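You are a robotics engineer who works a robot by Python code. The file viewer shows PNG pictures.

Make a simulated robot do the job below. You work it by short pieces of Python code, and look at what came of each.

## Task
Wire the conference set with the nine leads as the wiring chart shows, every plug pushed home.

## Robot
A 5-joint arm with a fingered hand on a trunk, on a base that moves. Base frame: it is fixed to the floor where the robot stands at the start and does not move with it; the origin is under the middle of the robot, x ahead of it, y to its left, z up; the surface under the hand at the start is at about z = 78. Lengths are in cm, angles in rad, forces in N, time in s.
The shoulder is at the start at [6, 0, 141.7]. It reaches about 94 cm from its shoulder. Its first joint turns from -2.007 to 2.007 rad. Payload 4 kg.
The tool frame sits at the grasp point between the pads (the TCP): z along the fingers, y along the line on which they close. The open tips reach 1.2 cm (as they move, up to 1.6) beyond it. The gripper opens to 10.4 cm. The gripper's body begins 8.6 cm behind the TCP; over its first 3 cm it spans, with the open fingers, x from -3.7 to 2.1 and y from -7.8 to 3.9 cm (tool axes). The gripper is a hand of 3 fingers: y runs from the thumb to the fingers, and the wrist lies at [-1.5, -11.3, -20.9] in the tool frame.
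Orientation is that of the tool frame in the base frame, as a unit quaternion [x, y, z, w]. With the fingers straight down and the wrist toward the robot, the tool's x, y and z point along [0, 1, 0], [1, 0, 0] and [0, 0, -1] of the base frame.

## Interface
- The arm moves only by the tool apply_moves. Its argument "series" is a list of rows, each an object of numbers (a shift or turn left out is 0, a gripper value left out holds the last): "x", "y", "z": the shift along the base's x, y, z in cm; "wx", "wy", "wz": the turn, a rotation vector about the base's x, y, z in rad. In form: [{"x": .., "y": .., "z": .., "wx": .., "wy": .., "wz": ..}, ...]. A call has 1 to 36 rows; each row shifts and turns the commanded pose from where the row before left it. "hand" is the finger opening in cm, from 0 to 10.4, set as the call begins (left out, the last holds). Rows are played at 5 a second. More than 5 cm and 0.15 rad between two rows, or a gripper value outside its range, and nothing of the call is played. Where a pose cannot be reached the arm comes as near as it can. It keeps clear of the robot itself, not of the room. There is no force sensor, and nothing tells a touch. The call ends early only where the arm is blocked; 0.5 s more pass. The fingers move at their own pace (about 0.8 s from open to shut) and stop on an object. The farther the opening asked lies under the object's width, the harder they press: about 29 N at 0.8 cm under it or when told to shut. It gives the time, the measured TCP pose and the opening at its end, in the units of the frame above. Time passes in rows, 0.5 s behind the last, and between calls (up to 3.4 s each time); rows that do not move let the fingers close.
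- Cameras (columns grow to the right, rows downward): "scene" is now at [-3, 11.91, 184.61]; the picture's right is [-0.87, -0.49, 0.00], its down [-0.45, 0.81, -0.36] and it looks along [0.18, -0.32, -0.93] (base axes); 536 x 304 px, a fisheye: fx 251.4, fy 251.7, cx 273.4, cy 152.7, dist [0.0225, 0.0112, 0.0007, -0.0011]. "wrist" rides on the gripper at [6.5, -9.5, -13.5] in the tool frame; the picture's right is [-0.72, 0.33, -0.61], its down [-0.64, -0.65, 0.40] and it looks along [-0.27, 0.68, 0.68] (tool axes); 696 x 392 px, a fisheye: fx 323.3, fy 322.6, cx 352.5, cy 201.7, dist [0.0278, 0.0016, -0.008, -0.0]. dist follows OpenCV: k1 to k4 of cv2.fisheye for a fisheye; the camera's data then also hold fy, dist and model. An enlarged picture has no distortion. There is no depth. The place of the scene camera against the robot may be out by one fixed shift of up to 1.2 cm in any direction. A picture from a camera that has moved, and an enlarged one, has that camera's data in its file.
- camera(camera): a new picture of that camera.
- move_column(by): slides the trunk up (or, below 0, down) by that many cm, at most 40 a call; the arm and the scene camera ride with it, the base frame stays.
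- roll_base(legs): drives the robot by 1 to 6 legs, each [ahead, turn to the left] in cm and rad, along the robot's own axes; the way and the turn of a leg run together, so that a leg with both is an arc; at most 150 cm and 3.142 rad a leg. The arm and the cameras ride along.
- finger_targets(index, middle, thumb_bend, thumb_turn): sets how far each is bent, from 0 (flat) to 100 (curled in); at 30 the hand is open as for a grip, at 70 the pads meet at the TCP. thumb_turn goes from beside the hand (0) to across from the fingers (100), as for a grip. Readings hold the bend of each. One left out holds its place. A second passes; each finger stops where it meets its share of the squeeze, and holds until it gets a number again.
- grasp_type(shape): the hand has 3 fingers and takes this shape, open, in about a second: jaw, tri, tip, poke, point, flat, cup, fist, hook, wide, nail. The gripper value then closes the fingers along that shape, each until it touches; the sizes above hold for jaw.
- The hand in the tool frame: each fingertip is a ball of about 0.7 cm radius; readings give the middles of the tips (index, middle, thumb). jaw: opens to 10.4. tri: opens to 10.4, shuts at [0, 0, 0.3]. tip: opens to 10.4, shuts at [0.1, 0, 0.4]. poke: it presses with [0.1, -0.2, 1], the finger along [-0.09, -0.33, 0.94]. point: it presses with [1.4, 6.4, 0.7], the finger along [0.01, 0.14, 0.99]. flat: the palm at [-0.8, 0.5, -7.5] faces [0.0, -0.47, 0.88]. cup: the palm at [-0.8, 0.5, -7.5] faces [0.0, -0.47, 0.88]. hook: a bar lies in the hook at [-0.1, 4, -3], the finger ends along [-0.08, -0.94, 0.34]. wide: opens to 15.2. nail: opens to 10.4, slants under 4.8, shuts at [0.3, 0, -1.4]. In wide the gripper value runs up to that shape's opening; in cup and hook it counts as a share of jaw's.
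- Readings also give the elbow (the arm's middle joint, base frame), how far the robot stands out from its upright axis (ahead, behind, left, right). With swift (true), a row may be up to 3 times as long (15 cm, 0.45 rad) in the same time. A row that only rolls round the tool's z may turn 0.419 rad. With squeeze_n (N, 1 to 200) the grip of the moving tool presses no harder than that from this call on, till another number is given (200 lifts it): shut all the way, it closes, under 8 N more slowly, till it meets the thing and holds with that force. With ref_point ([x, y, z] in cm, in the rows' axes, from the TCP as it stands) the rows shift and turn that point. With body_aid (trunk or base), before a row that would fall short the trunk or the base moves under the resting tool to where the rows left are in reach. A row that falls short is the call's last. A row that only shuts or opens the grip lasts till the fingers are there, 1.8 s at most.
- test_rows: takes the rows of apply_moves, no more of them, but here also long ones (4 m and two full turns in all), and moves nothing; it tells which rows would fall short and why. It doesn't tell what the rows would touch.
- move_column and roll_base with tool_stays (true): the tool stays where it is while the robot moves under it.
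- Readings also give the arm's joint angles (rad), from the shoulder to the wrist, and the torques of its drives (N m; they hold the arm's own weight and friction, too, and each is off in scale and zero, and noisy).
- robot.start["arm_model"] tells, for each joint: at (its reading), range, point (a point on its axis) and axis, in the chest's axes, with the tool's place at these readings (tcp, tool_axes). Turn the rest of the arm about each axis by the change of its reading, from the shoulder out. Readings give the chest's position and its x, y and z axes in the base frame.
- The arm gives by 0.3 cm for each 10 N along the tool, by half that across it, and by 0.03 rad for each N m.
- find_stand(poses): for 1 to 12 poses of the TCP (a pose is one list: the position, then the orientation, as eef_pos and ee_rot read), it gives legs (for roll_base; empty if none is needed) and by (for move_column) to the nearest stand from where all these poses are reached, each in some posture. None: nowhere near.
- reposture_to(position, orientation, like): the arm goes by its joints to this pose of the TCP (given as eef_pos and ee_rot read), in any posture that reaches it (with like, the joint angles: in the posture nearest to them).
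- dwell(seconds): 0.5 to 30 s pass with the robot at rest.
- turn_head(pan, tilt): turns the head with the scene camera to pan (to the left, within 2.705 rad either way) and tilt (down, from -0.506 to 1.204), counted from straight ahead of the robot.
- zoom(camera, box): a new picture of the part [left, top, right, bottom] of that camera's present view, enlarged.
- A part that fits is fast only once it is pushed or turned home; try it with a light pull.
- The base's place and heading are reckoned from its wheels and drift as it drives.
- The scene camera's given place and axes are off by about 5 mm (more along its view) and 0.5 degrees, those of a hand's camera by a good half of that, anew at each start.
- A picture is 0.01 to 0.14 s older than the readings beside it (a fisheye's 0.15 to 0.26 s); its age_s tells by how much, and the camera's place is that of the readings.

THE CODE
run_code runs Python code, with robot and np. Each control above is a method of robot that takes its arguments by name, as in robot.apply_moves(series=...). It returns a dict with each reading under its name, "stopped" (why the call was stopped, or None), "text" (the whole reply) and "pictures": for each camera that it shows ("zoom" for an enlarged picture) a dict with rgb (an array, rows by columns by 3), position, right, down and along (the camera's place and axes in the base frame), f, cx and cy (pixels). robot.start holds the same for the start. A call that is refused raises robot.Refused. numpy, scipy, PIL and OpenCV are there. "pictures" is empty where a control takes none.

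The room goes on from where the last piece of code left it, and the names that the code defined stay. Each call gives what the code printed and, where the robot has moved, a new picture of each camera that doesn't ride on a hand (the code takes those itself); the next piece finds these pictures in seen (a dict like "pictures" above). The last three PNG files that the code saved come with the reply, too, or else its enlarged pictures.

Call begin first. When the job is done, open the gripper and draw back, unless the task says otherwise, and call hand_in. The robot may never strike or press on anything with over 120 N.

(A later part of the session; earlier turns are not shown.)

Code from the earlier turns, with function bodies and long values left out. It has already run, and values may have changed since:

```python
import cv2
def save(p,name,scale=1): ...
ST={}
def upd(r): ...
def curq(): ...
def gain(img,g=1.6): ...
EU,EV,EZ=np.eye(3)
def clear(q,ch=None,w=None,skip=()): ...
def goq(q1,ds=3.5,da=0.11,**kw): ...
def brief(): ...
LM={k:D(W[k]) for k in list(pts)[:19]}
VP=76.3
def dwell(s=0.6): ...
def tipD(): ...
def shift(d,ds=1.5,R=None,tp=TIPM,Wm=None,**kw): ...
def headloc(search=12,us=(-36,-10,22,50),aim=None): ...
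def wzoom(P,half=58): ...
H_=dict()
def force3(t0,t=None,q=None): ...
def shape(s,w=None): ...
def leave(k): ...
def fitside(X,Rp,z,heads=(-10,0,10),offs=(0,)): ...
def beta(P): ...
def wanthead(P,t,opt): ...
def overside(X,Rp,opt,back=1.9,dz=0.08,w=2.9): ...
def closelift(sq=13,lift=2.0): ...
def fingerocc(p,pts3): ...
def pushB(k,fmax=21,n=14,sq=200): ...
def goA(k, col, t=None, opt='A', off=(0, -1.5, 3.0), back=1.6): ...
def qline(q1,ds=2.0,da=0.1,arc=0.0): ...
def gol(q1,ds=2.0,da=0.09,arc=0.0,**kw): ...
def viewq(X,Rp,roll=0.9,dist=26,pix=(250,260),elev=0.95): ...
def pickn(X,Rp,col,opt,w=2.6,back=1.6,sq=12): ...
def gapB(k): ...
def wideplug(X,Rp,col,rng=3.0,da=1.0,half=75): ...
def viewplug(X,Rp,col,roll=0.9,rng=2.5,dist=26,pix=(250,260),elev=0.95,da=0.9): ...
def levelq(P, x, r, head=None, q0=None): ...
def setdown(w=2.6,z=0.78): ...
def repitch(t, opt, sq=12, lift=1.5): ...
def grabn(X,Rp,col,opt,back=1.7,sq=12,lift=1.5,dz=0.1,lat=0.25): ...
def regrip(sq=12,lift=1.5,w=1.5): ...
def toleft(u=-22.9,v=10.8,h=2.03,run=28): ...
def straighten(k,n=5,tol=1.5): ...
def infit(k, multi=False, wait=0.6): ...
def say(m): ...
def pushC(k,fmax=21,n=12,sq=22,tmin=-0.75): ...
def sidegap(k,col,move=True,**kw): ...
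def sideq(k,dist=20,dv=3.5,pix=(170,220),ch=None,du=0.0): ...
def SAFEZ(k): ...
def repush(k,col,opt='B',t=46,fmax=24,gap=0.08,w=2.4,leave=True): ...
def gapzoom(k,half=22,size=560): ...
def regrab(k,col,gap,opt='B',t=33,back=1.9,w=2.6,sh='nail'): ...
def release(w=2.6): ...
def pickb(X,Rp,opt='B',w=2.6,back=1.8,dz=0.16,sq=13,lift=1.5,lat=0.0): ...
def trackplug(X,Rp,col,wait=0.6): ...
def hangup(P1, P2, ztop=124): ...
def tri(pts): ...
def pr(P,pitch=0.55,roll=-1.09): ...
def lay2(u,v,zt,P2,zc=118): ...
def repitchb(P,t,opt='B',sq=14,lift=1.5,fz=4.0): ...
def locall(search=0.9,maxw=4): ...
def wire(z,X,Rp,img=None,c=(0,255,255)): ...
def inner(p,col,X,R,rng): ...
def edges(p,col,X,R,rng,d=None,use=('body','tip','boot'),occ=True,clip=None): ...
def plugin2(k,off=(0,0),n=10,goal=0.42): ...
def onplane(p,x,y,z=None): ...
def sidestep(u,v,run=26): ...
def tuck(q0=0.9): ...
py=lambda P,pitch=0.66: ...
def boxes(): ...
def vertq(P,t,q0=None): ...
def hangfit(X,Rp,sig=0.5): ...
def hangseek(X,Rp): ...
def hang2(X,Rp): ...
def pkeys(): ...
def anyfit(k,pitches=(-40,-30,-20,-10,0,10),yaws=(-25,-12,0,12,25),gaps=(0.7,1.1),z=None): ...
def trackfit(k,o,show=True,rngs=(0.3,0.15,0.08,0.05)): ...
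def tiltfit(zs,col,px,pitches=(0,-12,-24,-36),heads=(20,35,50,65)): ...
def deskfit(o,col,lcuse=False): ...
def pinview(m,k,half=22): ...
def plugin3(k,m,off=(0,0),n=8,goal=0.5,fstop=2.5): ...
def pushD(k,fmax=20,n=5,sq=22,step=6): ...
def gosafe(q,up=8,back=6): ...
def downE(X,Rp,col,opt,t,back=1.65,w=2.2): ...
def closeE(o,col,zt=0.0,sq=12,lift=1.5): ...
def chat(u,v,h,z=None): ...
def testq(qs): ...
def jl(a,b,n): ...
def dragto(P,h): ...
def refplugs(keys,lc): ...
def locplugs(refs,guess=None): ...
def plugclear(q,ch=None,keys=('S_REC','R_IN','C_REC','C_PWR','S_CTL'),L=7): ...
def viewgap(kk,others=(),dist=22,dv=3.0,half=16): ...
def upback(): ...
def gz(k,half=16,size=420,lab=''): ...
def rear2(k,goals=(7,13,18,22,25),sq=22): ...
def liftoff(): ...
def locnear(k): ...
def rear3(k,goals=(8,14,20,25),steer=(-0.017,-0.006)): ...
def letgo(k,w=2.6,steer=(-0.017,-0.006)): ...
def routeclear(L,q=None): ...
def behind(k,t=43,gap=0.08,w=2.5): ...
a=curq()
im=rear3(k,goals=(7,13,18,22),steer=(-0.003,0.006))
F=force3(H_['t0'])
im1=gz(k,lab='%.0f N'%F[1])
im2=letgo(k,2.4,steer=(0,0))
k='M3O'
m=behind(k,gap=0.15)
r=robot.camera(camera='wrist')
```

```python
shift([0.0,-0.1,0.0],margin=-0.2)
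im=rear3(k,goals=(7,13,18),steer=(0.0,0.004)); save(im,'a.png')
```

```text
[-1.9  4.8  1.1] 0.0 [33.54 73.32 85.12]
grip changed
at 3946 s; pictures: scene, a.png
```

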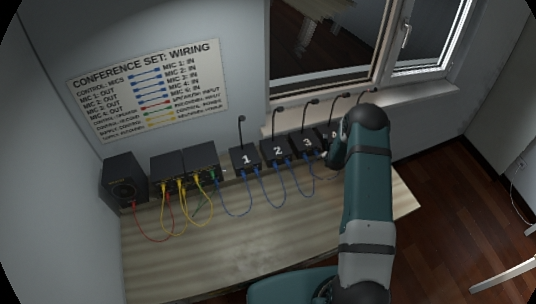

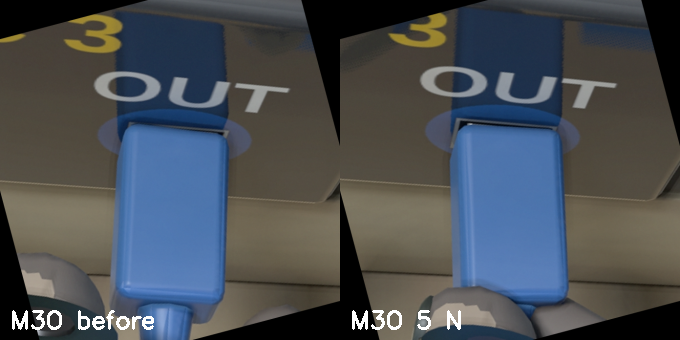

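```python
ims=[]
for d in ([-0.07,0.25,0.06],[-0.05,0.25,0.06],[-0.03,0.12,0.04]):
    shift(d,margin=-0.3,ds=0.4); dwell(0.6); F=force3(H_['t0']); print(F,ST['grip_width'],tipD().round(2)); ims.append(gz(k,lab='%.0f N'%F[1]))
z=wzoom(LM[k]-EV*2.8,70); ims.append(cv2.resize(gain(z['rgb']),(420,420),interpolation=cv2.INTER_AREA))
save(np.hstack(ims),'a.png')
```

```text
[-2.9  9.1  1.2] 0.0 [33.5  73.35 85.1 ]
[-2.8 15.8  2.3] 0.0 [33.71 73.42 85.15]
[-3.3 17.8  2.2] 0.0 [33.7  73.43 85.16]
at 3949 s; pictures: scene, a.png
```

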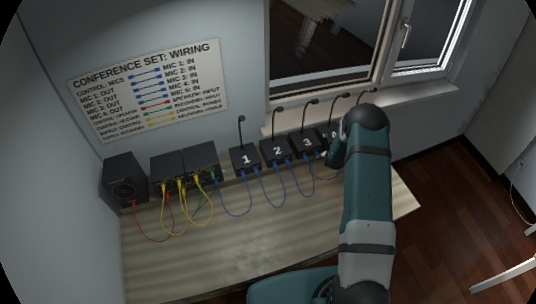

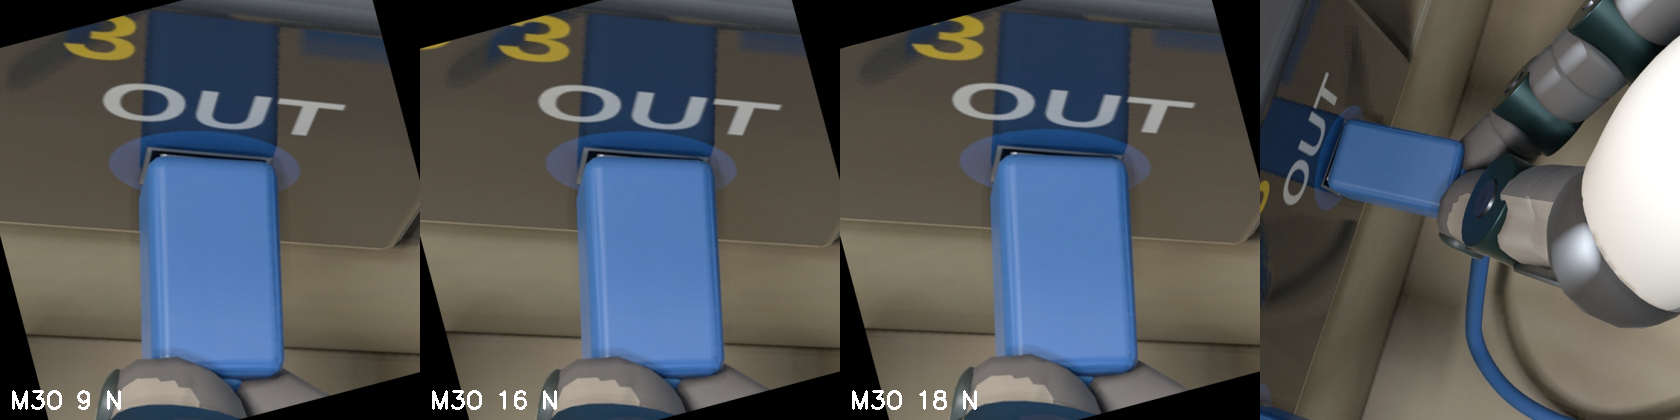

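```python
ims=[]
for d in ([-0.12,0.05,0.1],[-0.1,0.05,0.1]):
    shift(d,margin=-0.3,ds=0.4); dwell(0.6); F=force3(H_['t0']); print(F,ST['grip_width'],tipD().round(2)); ims.append(gz(k,lab='%.0f N'%F[1]))
z=wzoom(LM[k]-EV*2.8,70); ims.append(cv2.resize(gain(z['rgb']),(420,420),interpolation=cv2.INTER_AREA))
save(np.hstack(ims),'a.png')
```

```text
[-4.8 18.9  2.9] 0.0 [33.48 73.37 85.19]
[-4.  19.   2.4] 0.0 [33.32 73.48 85.33]
at 3951 s; pictures: scene, a.png
```

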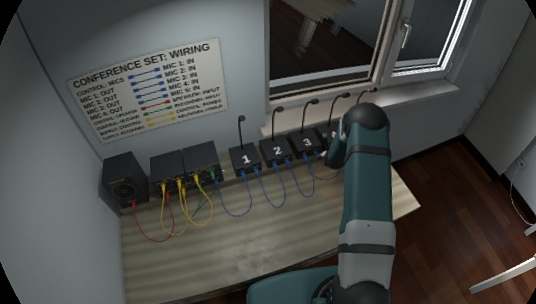

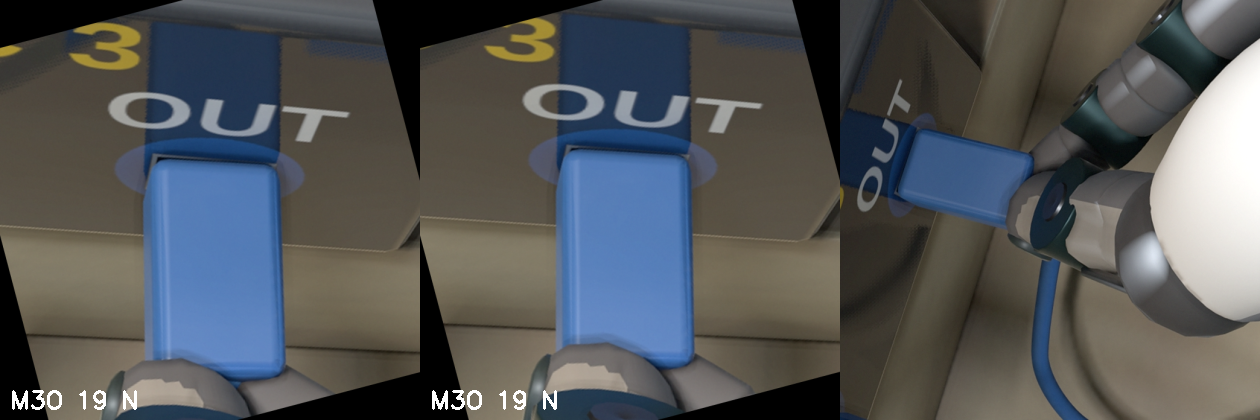

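```python
shift([0,0.08,0.03],margin=-0.3); dwell(0.5); im=letgo(k,2.4,steer=(-0.004,0.004)); liftoff(); dwell(0.6); save(np.hstack([im,gz('M3O',half=12),gz('M3I',half=12)]),'a.png'); brief()
r=robot.camera(camera='wrist'); save(r['pictures']['wrist']['rgb'],'b.png')
```

```text
left [-3.6  3.6  2.2]
t 3959.6 tcp [34.07 70.76 91.44] q [ 0.269  0.953  1.806 -0.286  1.457] w 2.28 stand [4.864 9.381 1.318] z 124.34
at 3960 s; pictures: scene, a.png, b.png
```

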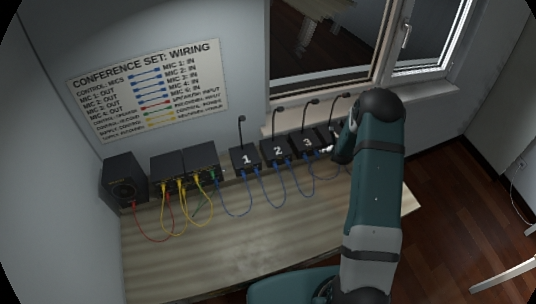

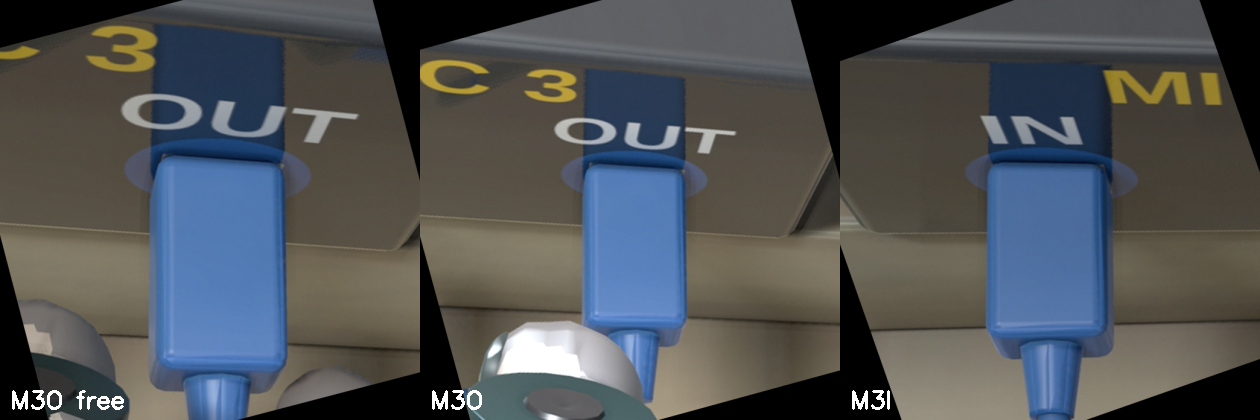

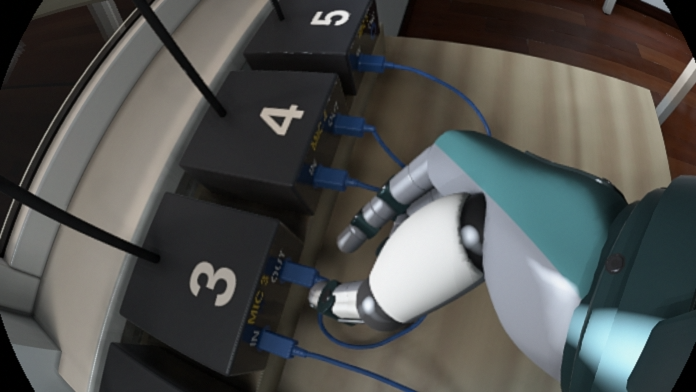

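```python
upback(); shape('nail',2.2)
ims=viewgap('M2O',('M2I','M3I'),dist=24,half=14); save(np.hstack(ims),'a.png')
ims=viewgap('S_REC',('S_CTL','R_PWR','R_IN','C_SPK','C_MIC'),dist=25,half=16); save(np.vstack([np.hstack(ims[:3]),np.hstack(ims[3:])]),'b.png'); brief()
```

```text
t 3984.1 tcp [-28.88  66.27 100.11] q [-0.867  1.     1.117  1.218  2.913] w 2.27 stand [4.874 9.353 1.318] z 124.42
at 3984 s; pictures: scene, a.png, b.png
```

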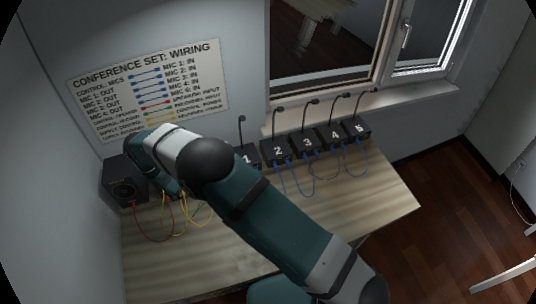

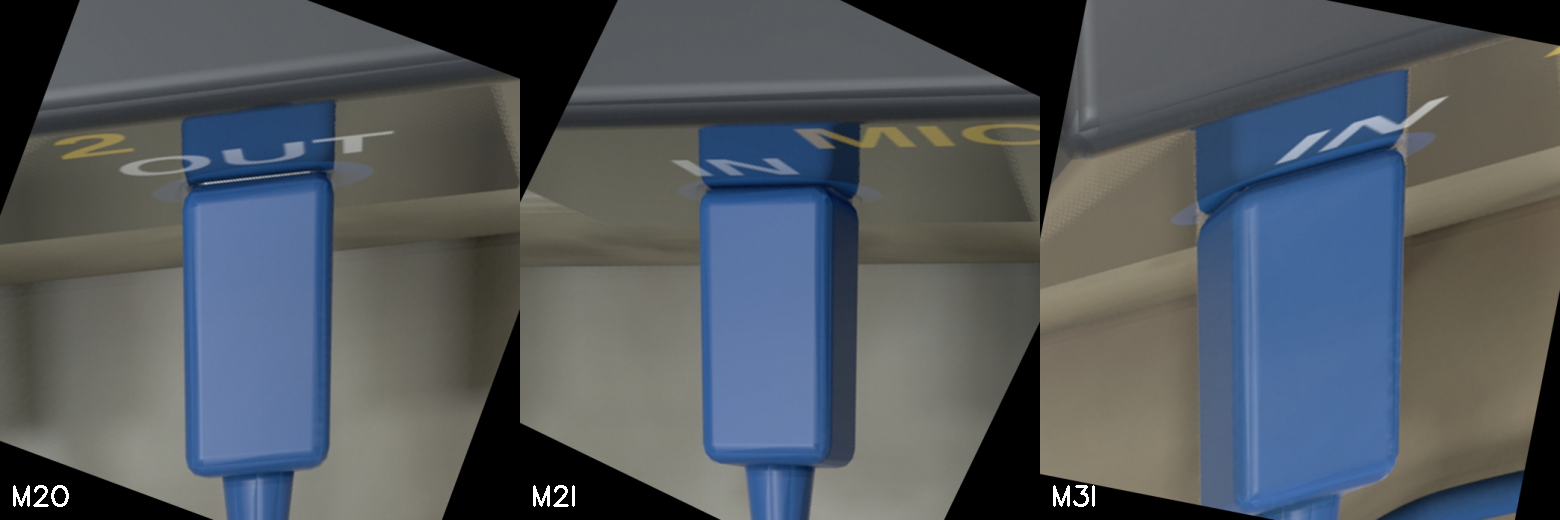

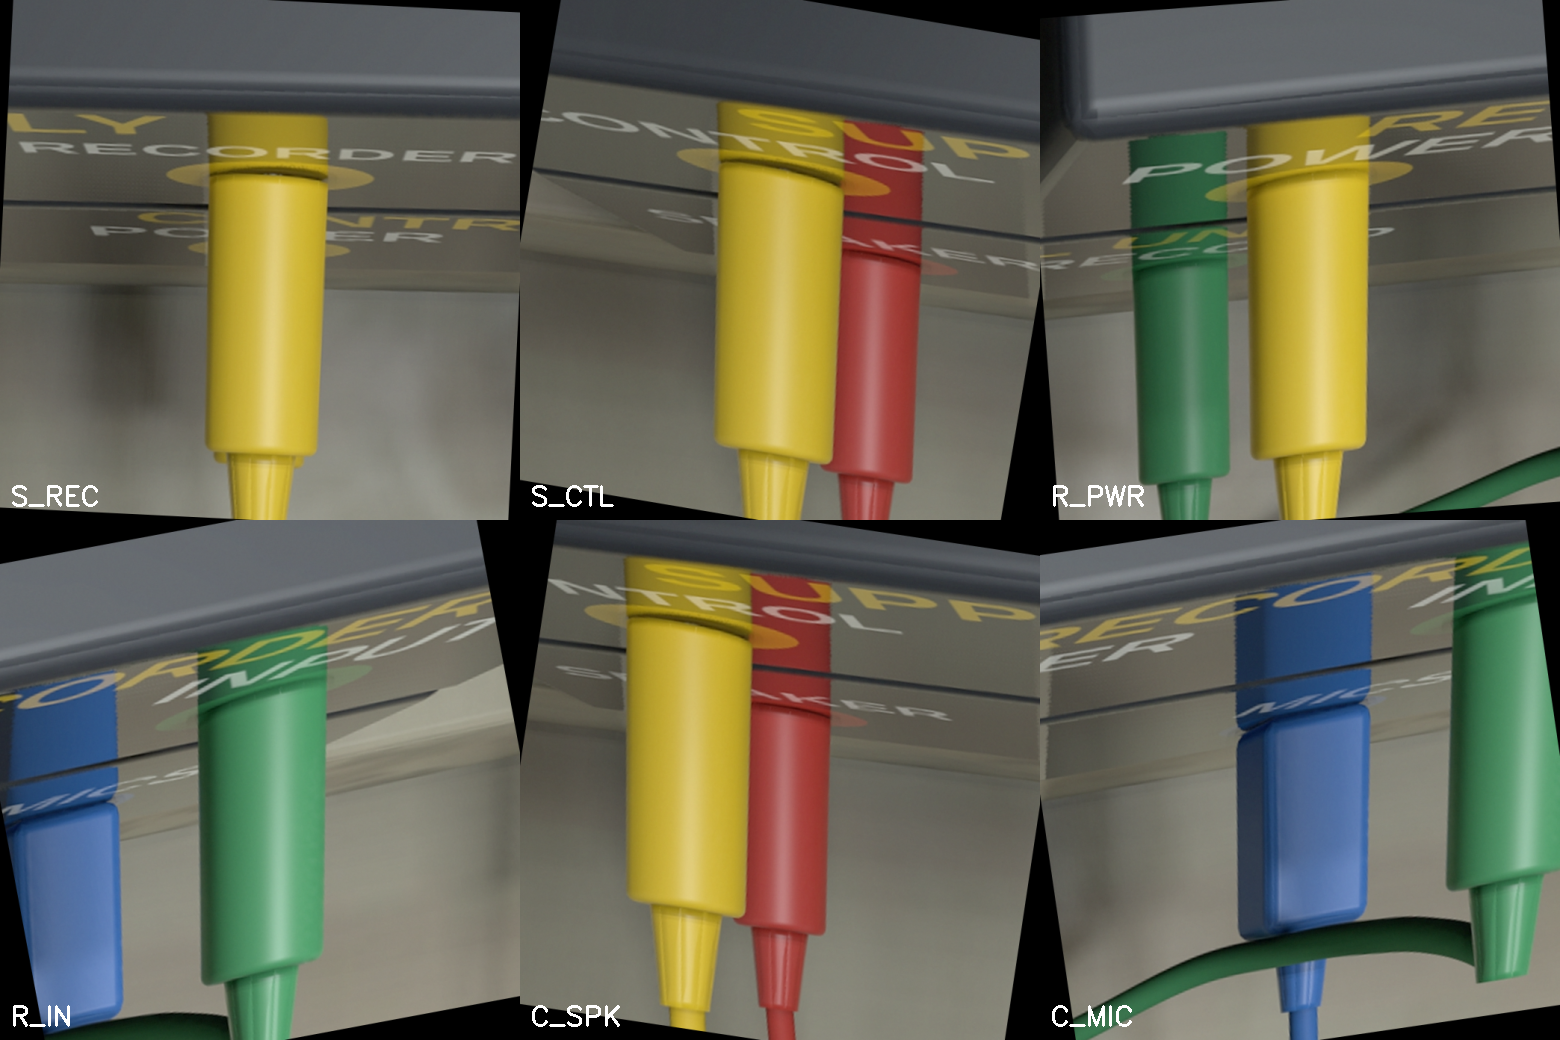

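```python
shift([0,-6,4],ds=2,Wm=np.eye(3)*0.5)
a=curq(); a[1:4]=[0.5,2.2,-0.2]; goq(a); a[4]=0.0; goq(a); tuck(1.0); shape('jaw',8.0); print(clear(curq(),w=8.0)); brief()
headloc(search=2,aim=[3,VP,92]); r=robot.camera(camera='scene'); sp=r['pictures']['scene']; print(ST['grip_width'])
save(cv2.resize(sp['rgb'],None,fx=2,fy=2,interpolation=cv2.INTER_CUBIC),'a.png')
```

```text
Traceback (most recent call last):
  File "code368", line 2, in <module>
    a=curq(); a[1:4]=[0.5,2.2,-0.2]; goq(a); a[4]=0.0; goq(a); tuck(1.0); shape('jaw',8.0); print(clear(curq(),w=8.0)); brief()
                                                                          ~~~~~^^^^^^^^^^^
KeyError: 'jaw'
at 4002 s; pictures: scene
```

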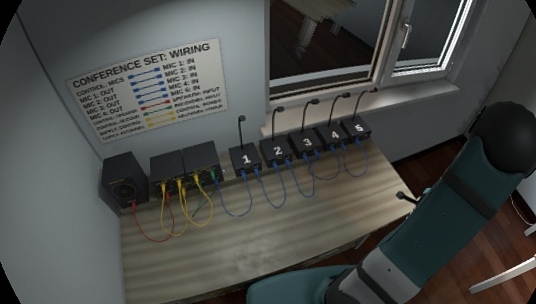

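```python
upd(robot.grasp_type(shape='jaw')); print(ST['shape'],ST['grip_width'],ST['eef_pos'])
r=robot.camera(camera='scene')
def zs(box): return robot.zoom(camera='scene',box=box)['pictures']['zoom']['rgb']
save(zs([62,35,235,147]),'a.png'); save(gain(zs([95,130,265,250])),'b.png'); save(gain(zs([220,105,390,225])),'c.png')
```

```text
jaw 10.27 [2.02, -56.95, 101.8]
at 4004 s; pictures: scene, a.png, b.png, c.png
```

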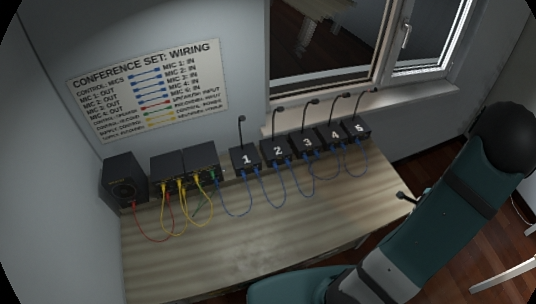

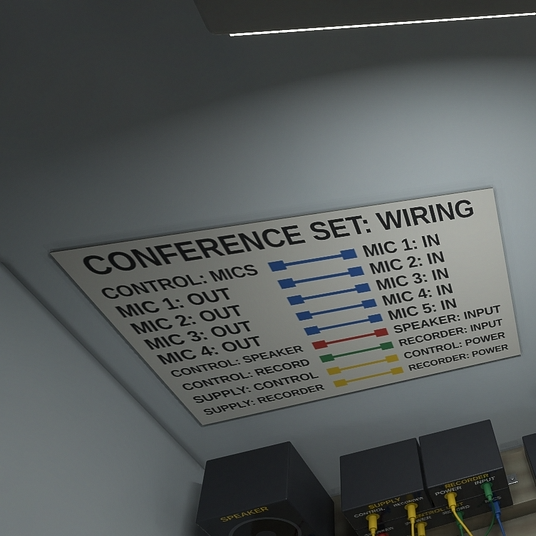

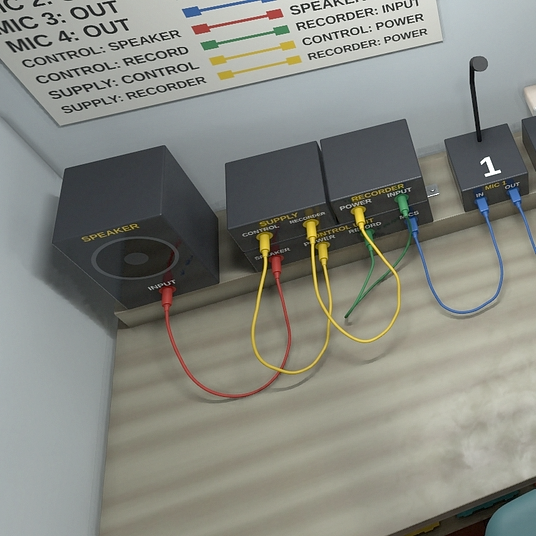

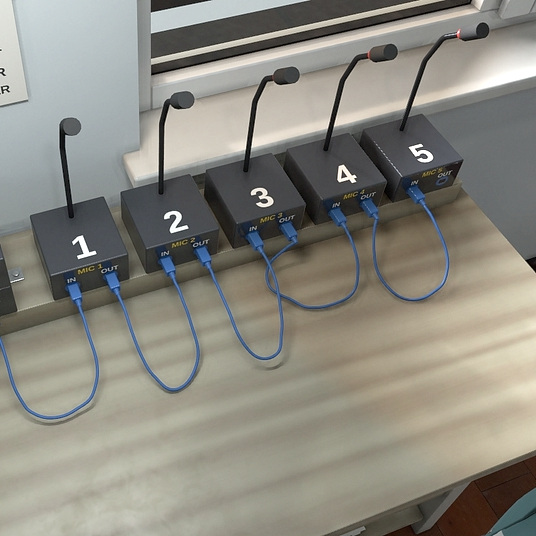

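Request:
hand_in()

```text
Handed in.
```

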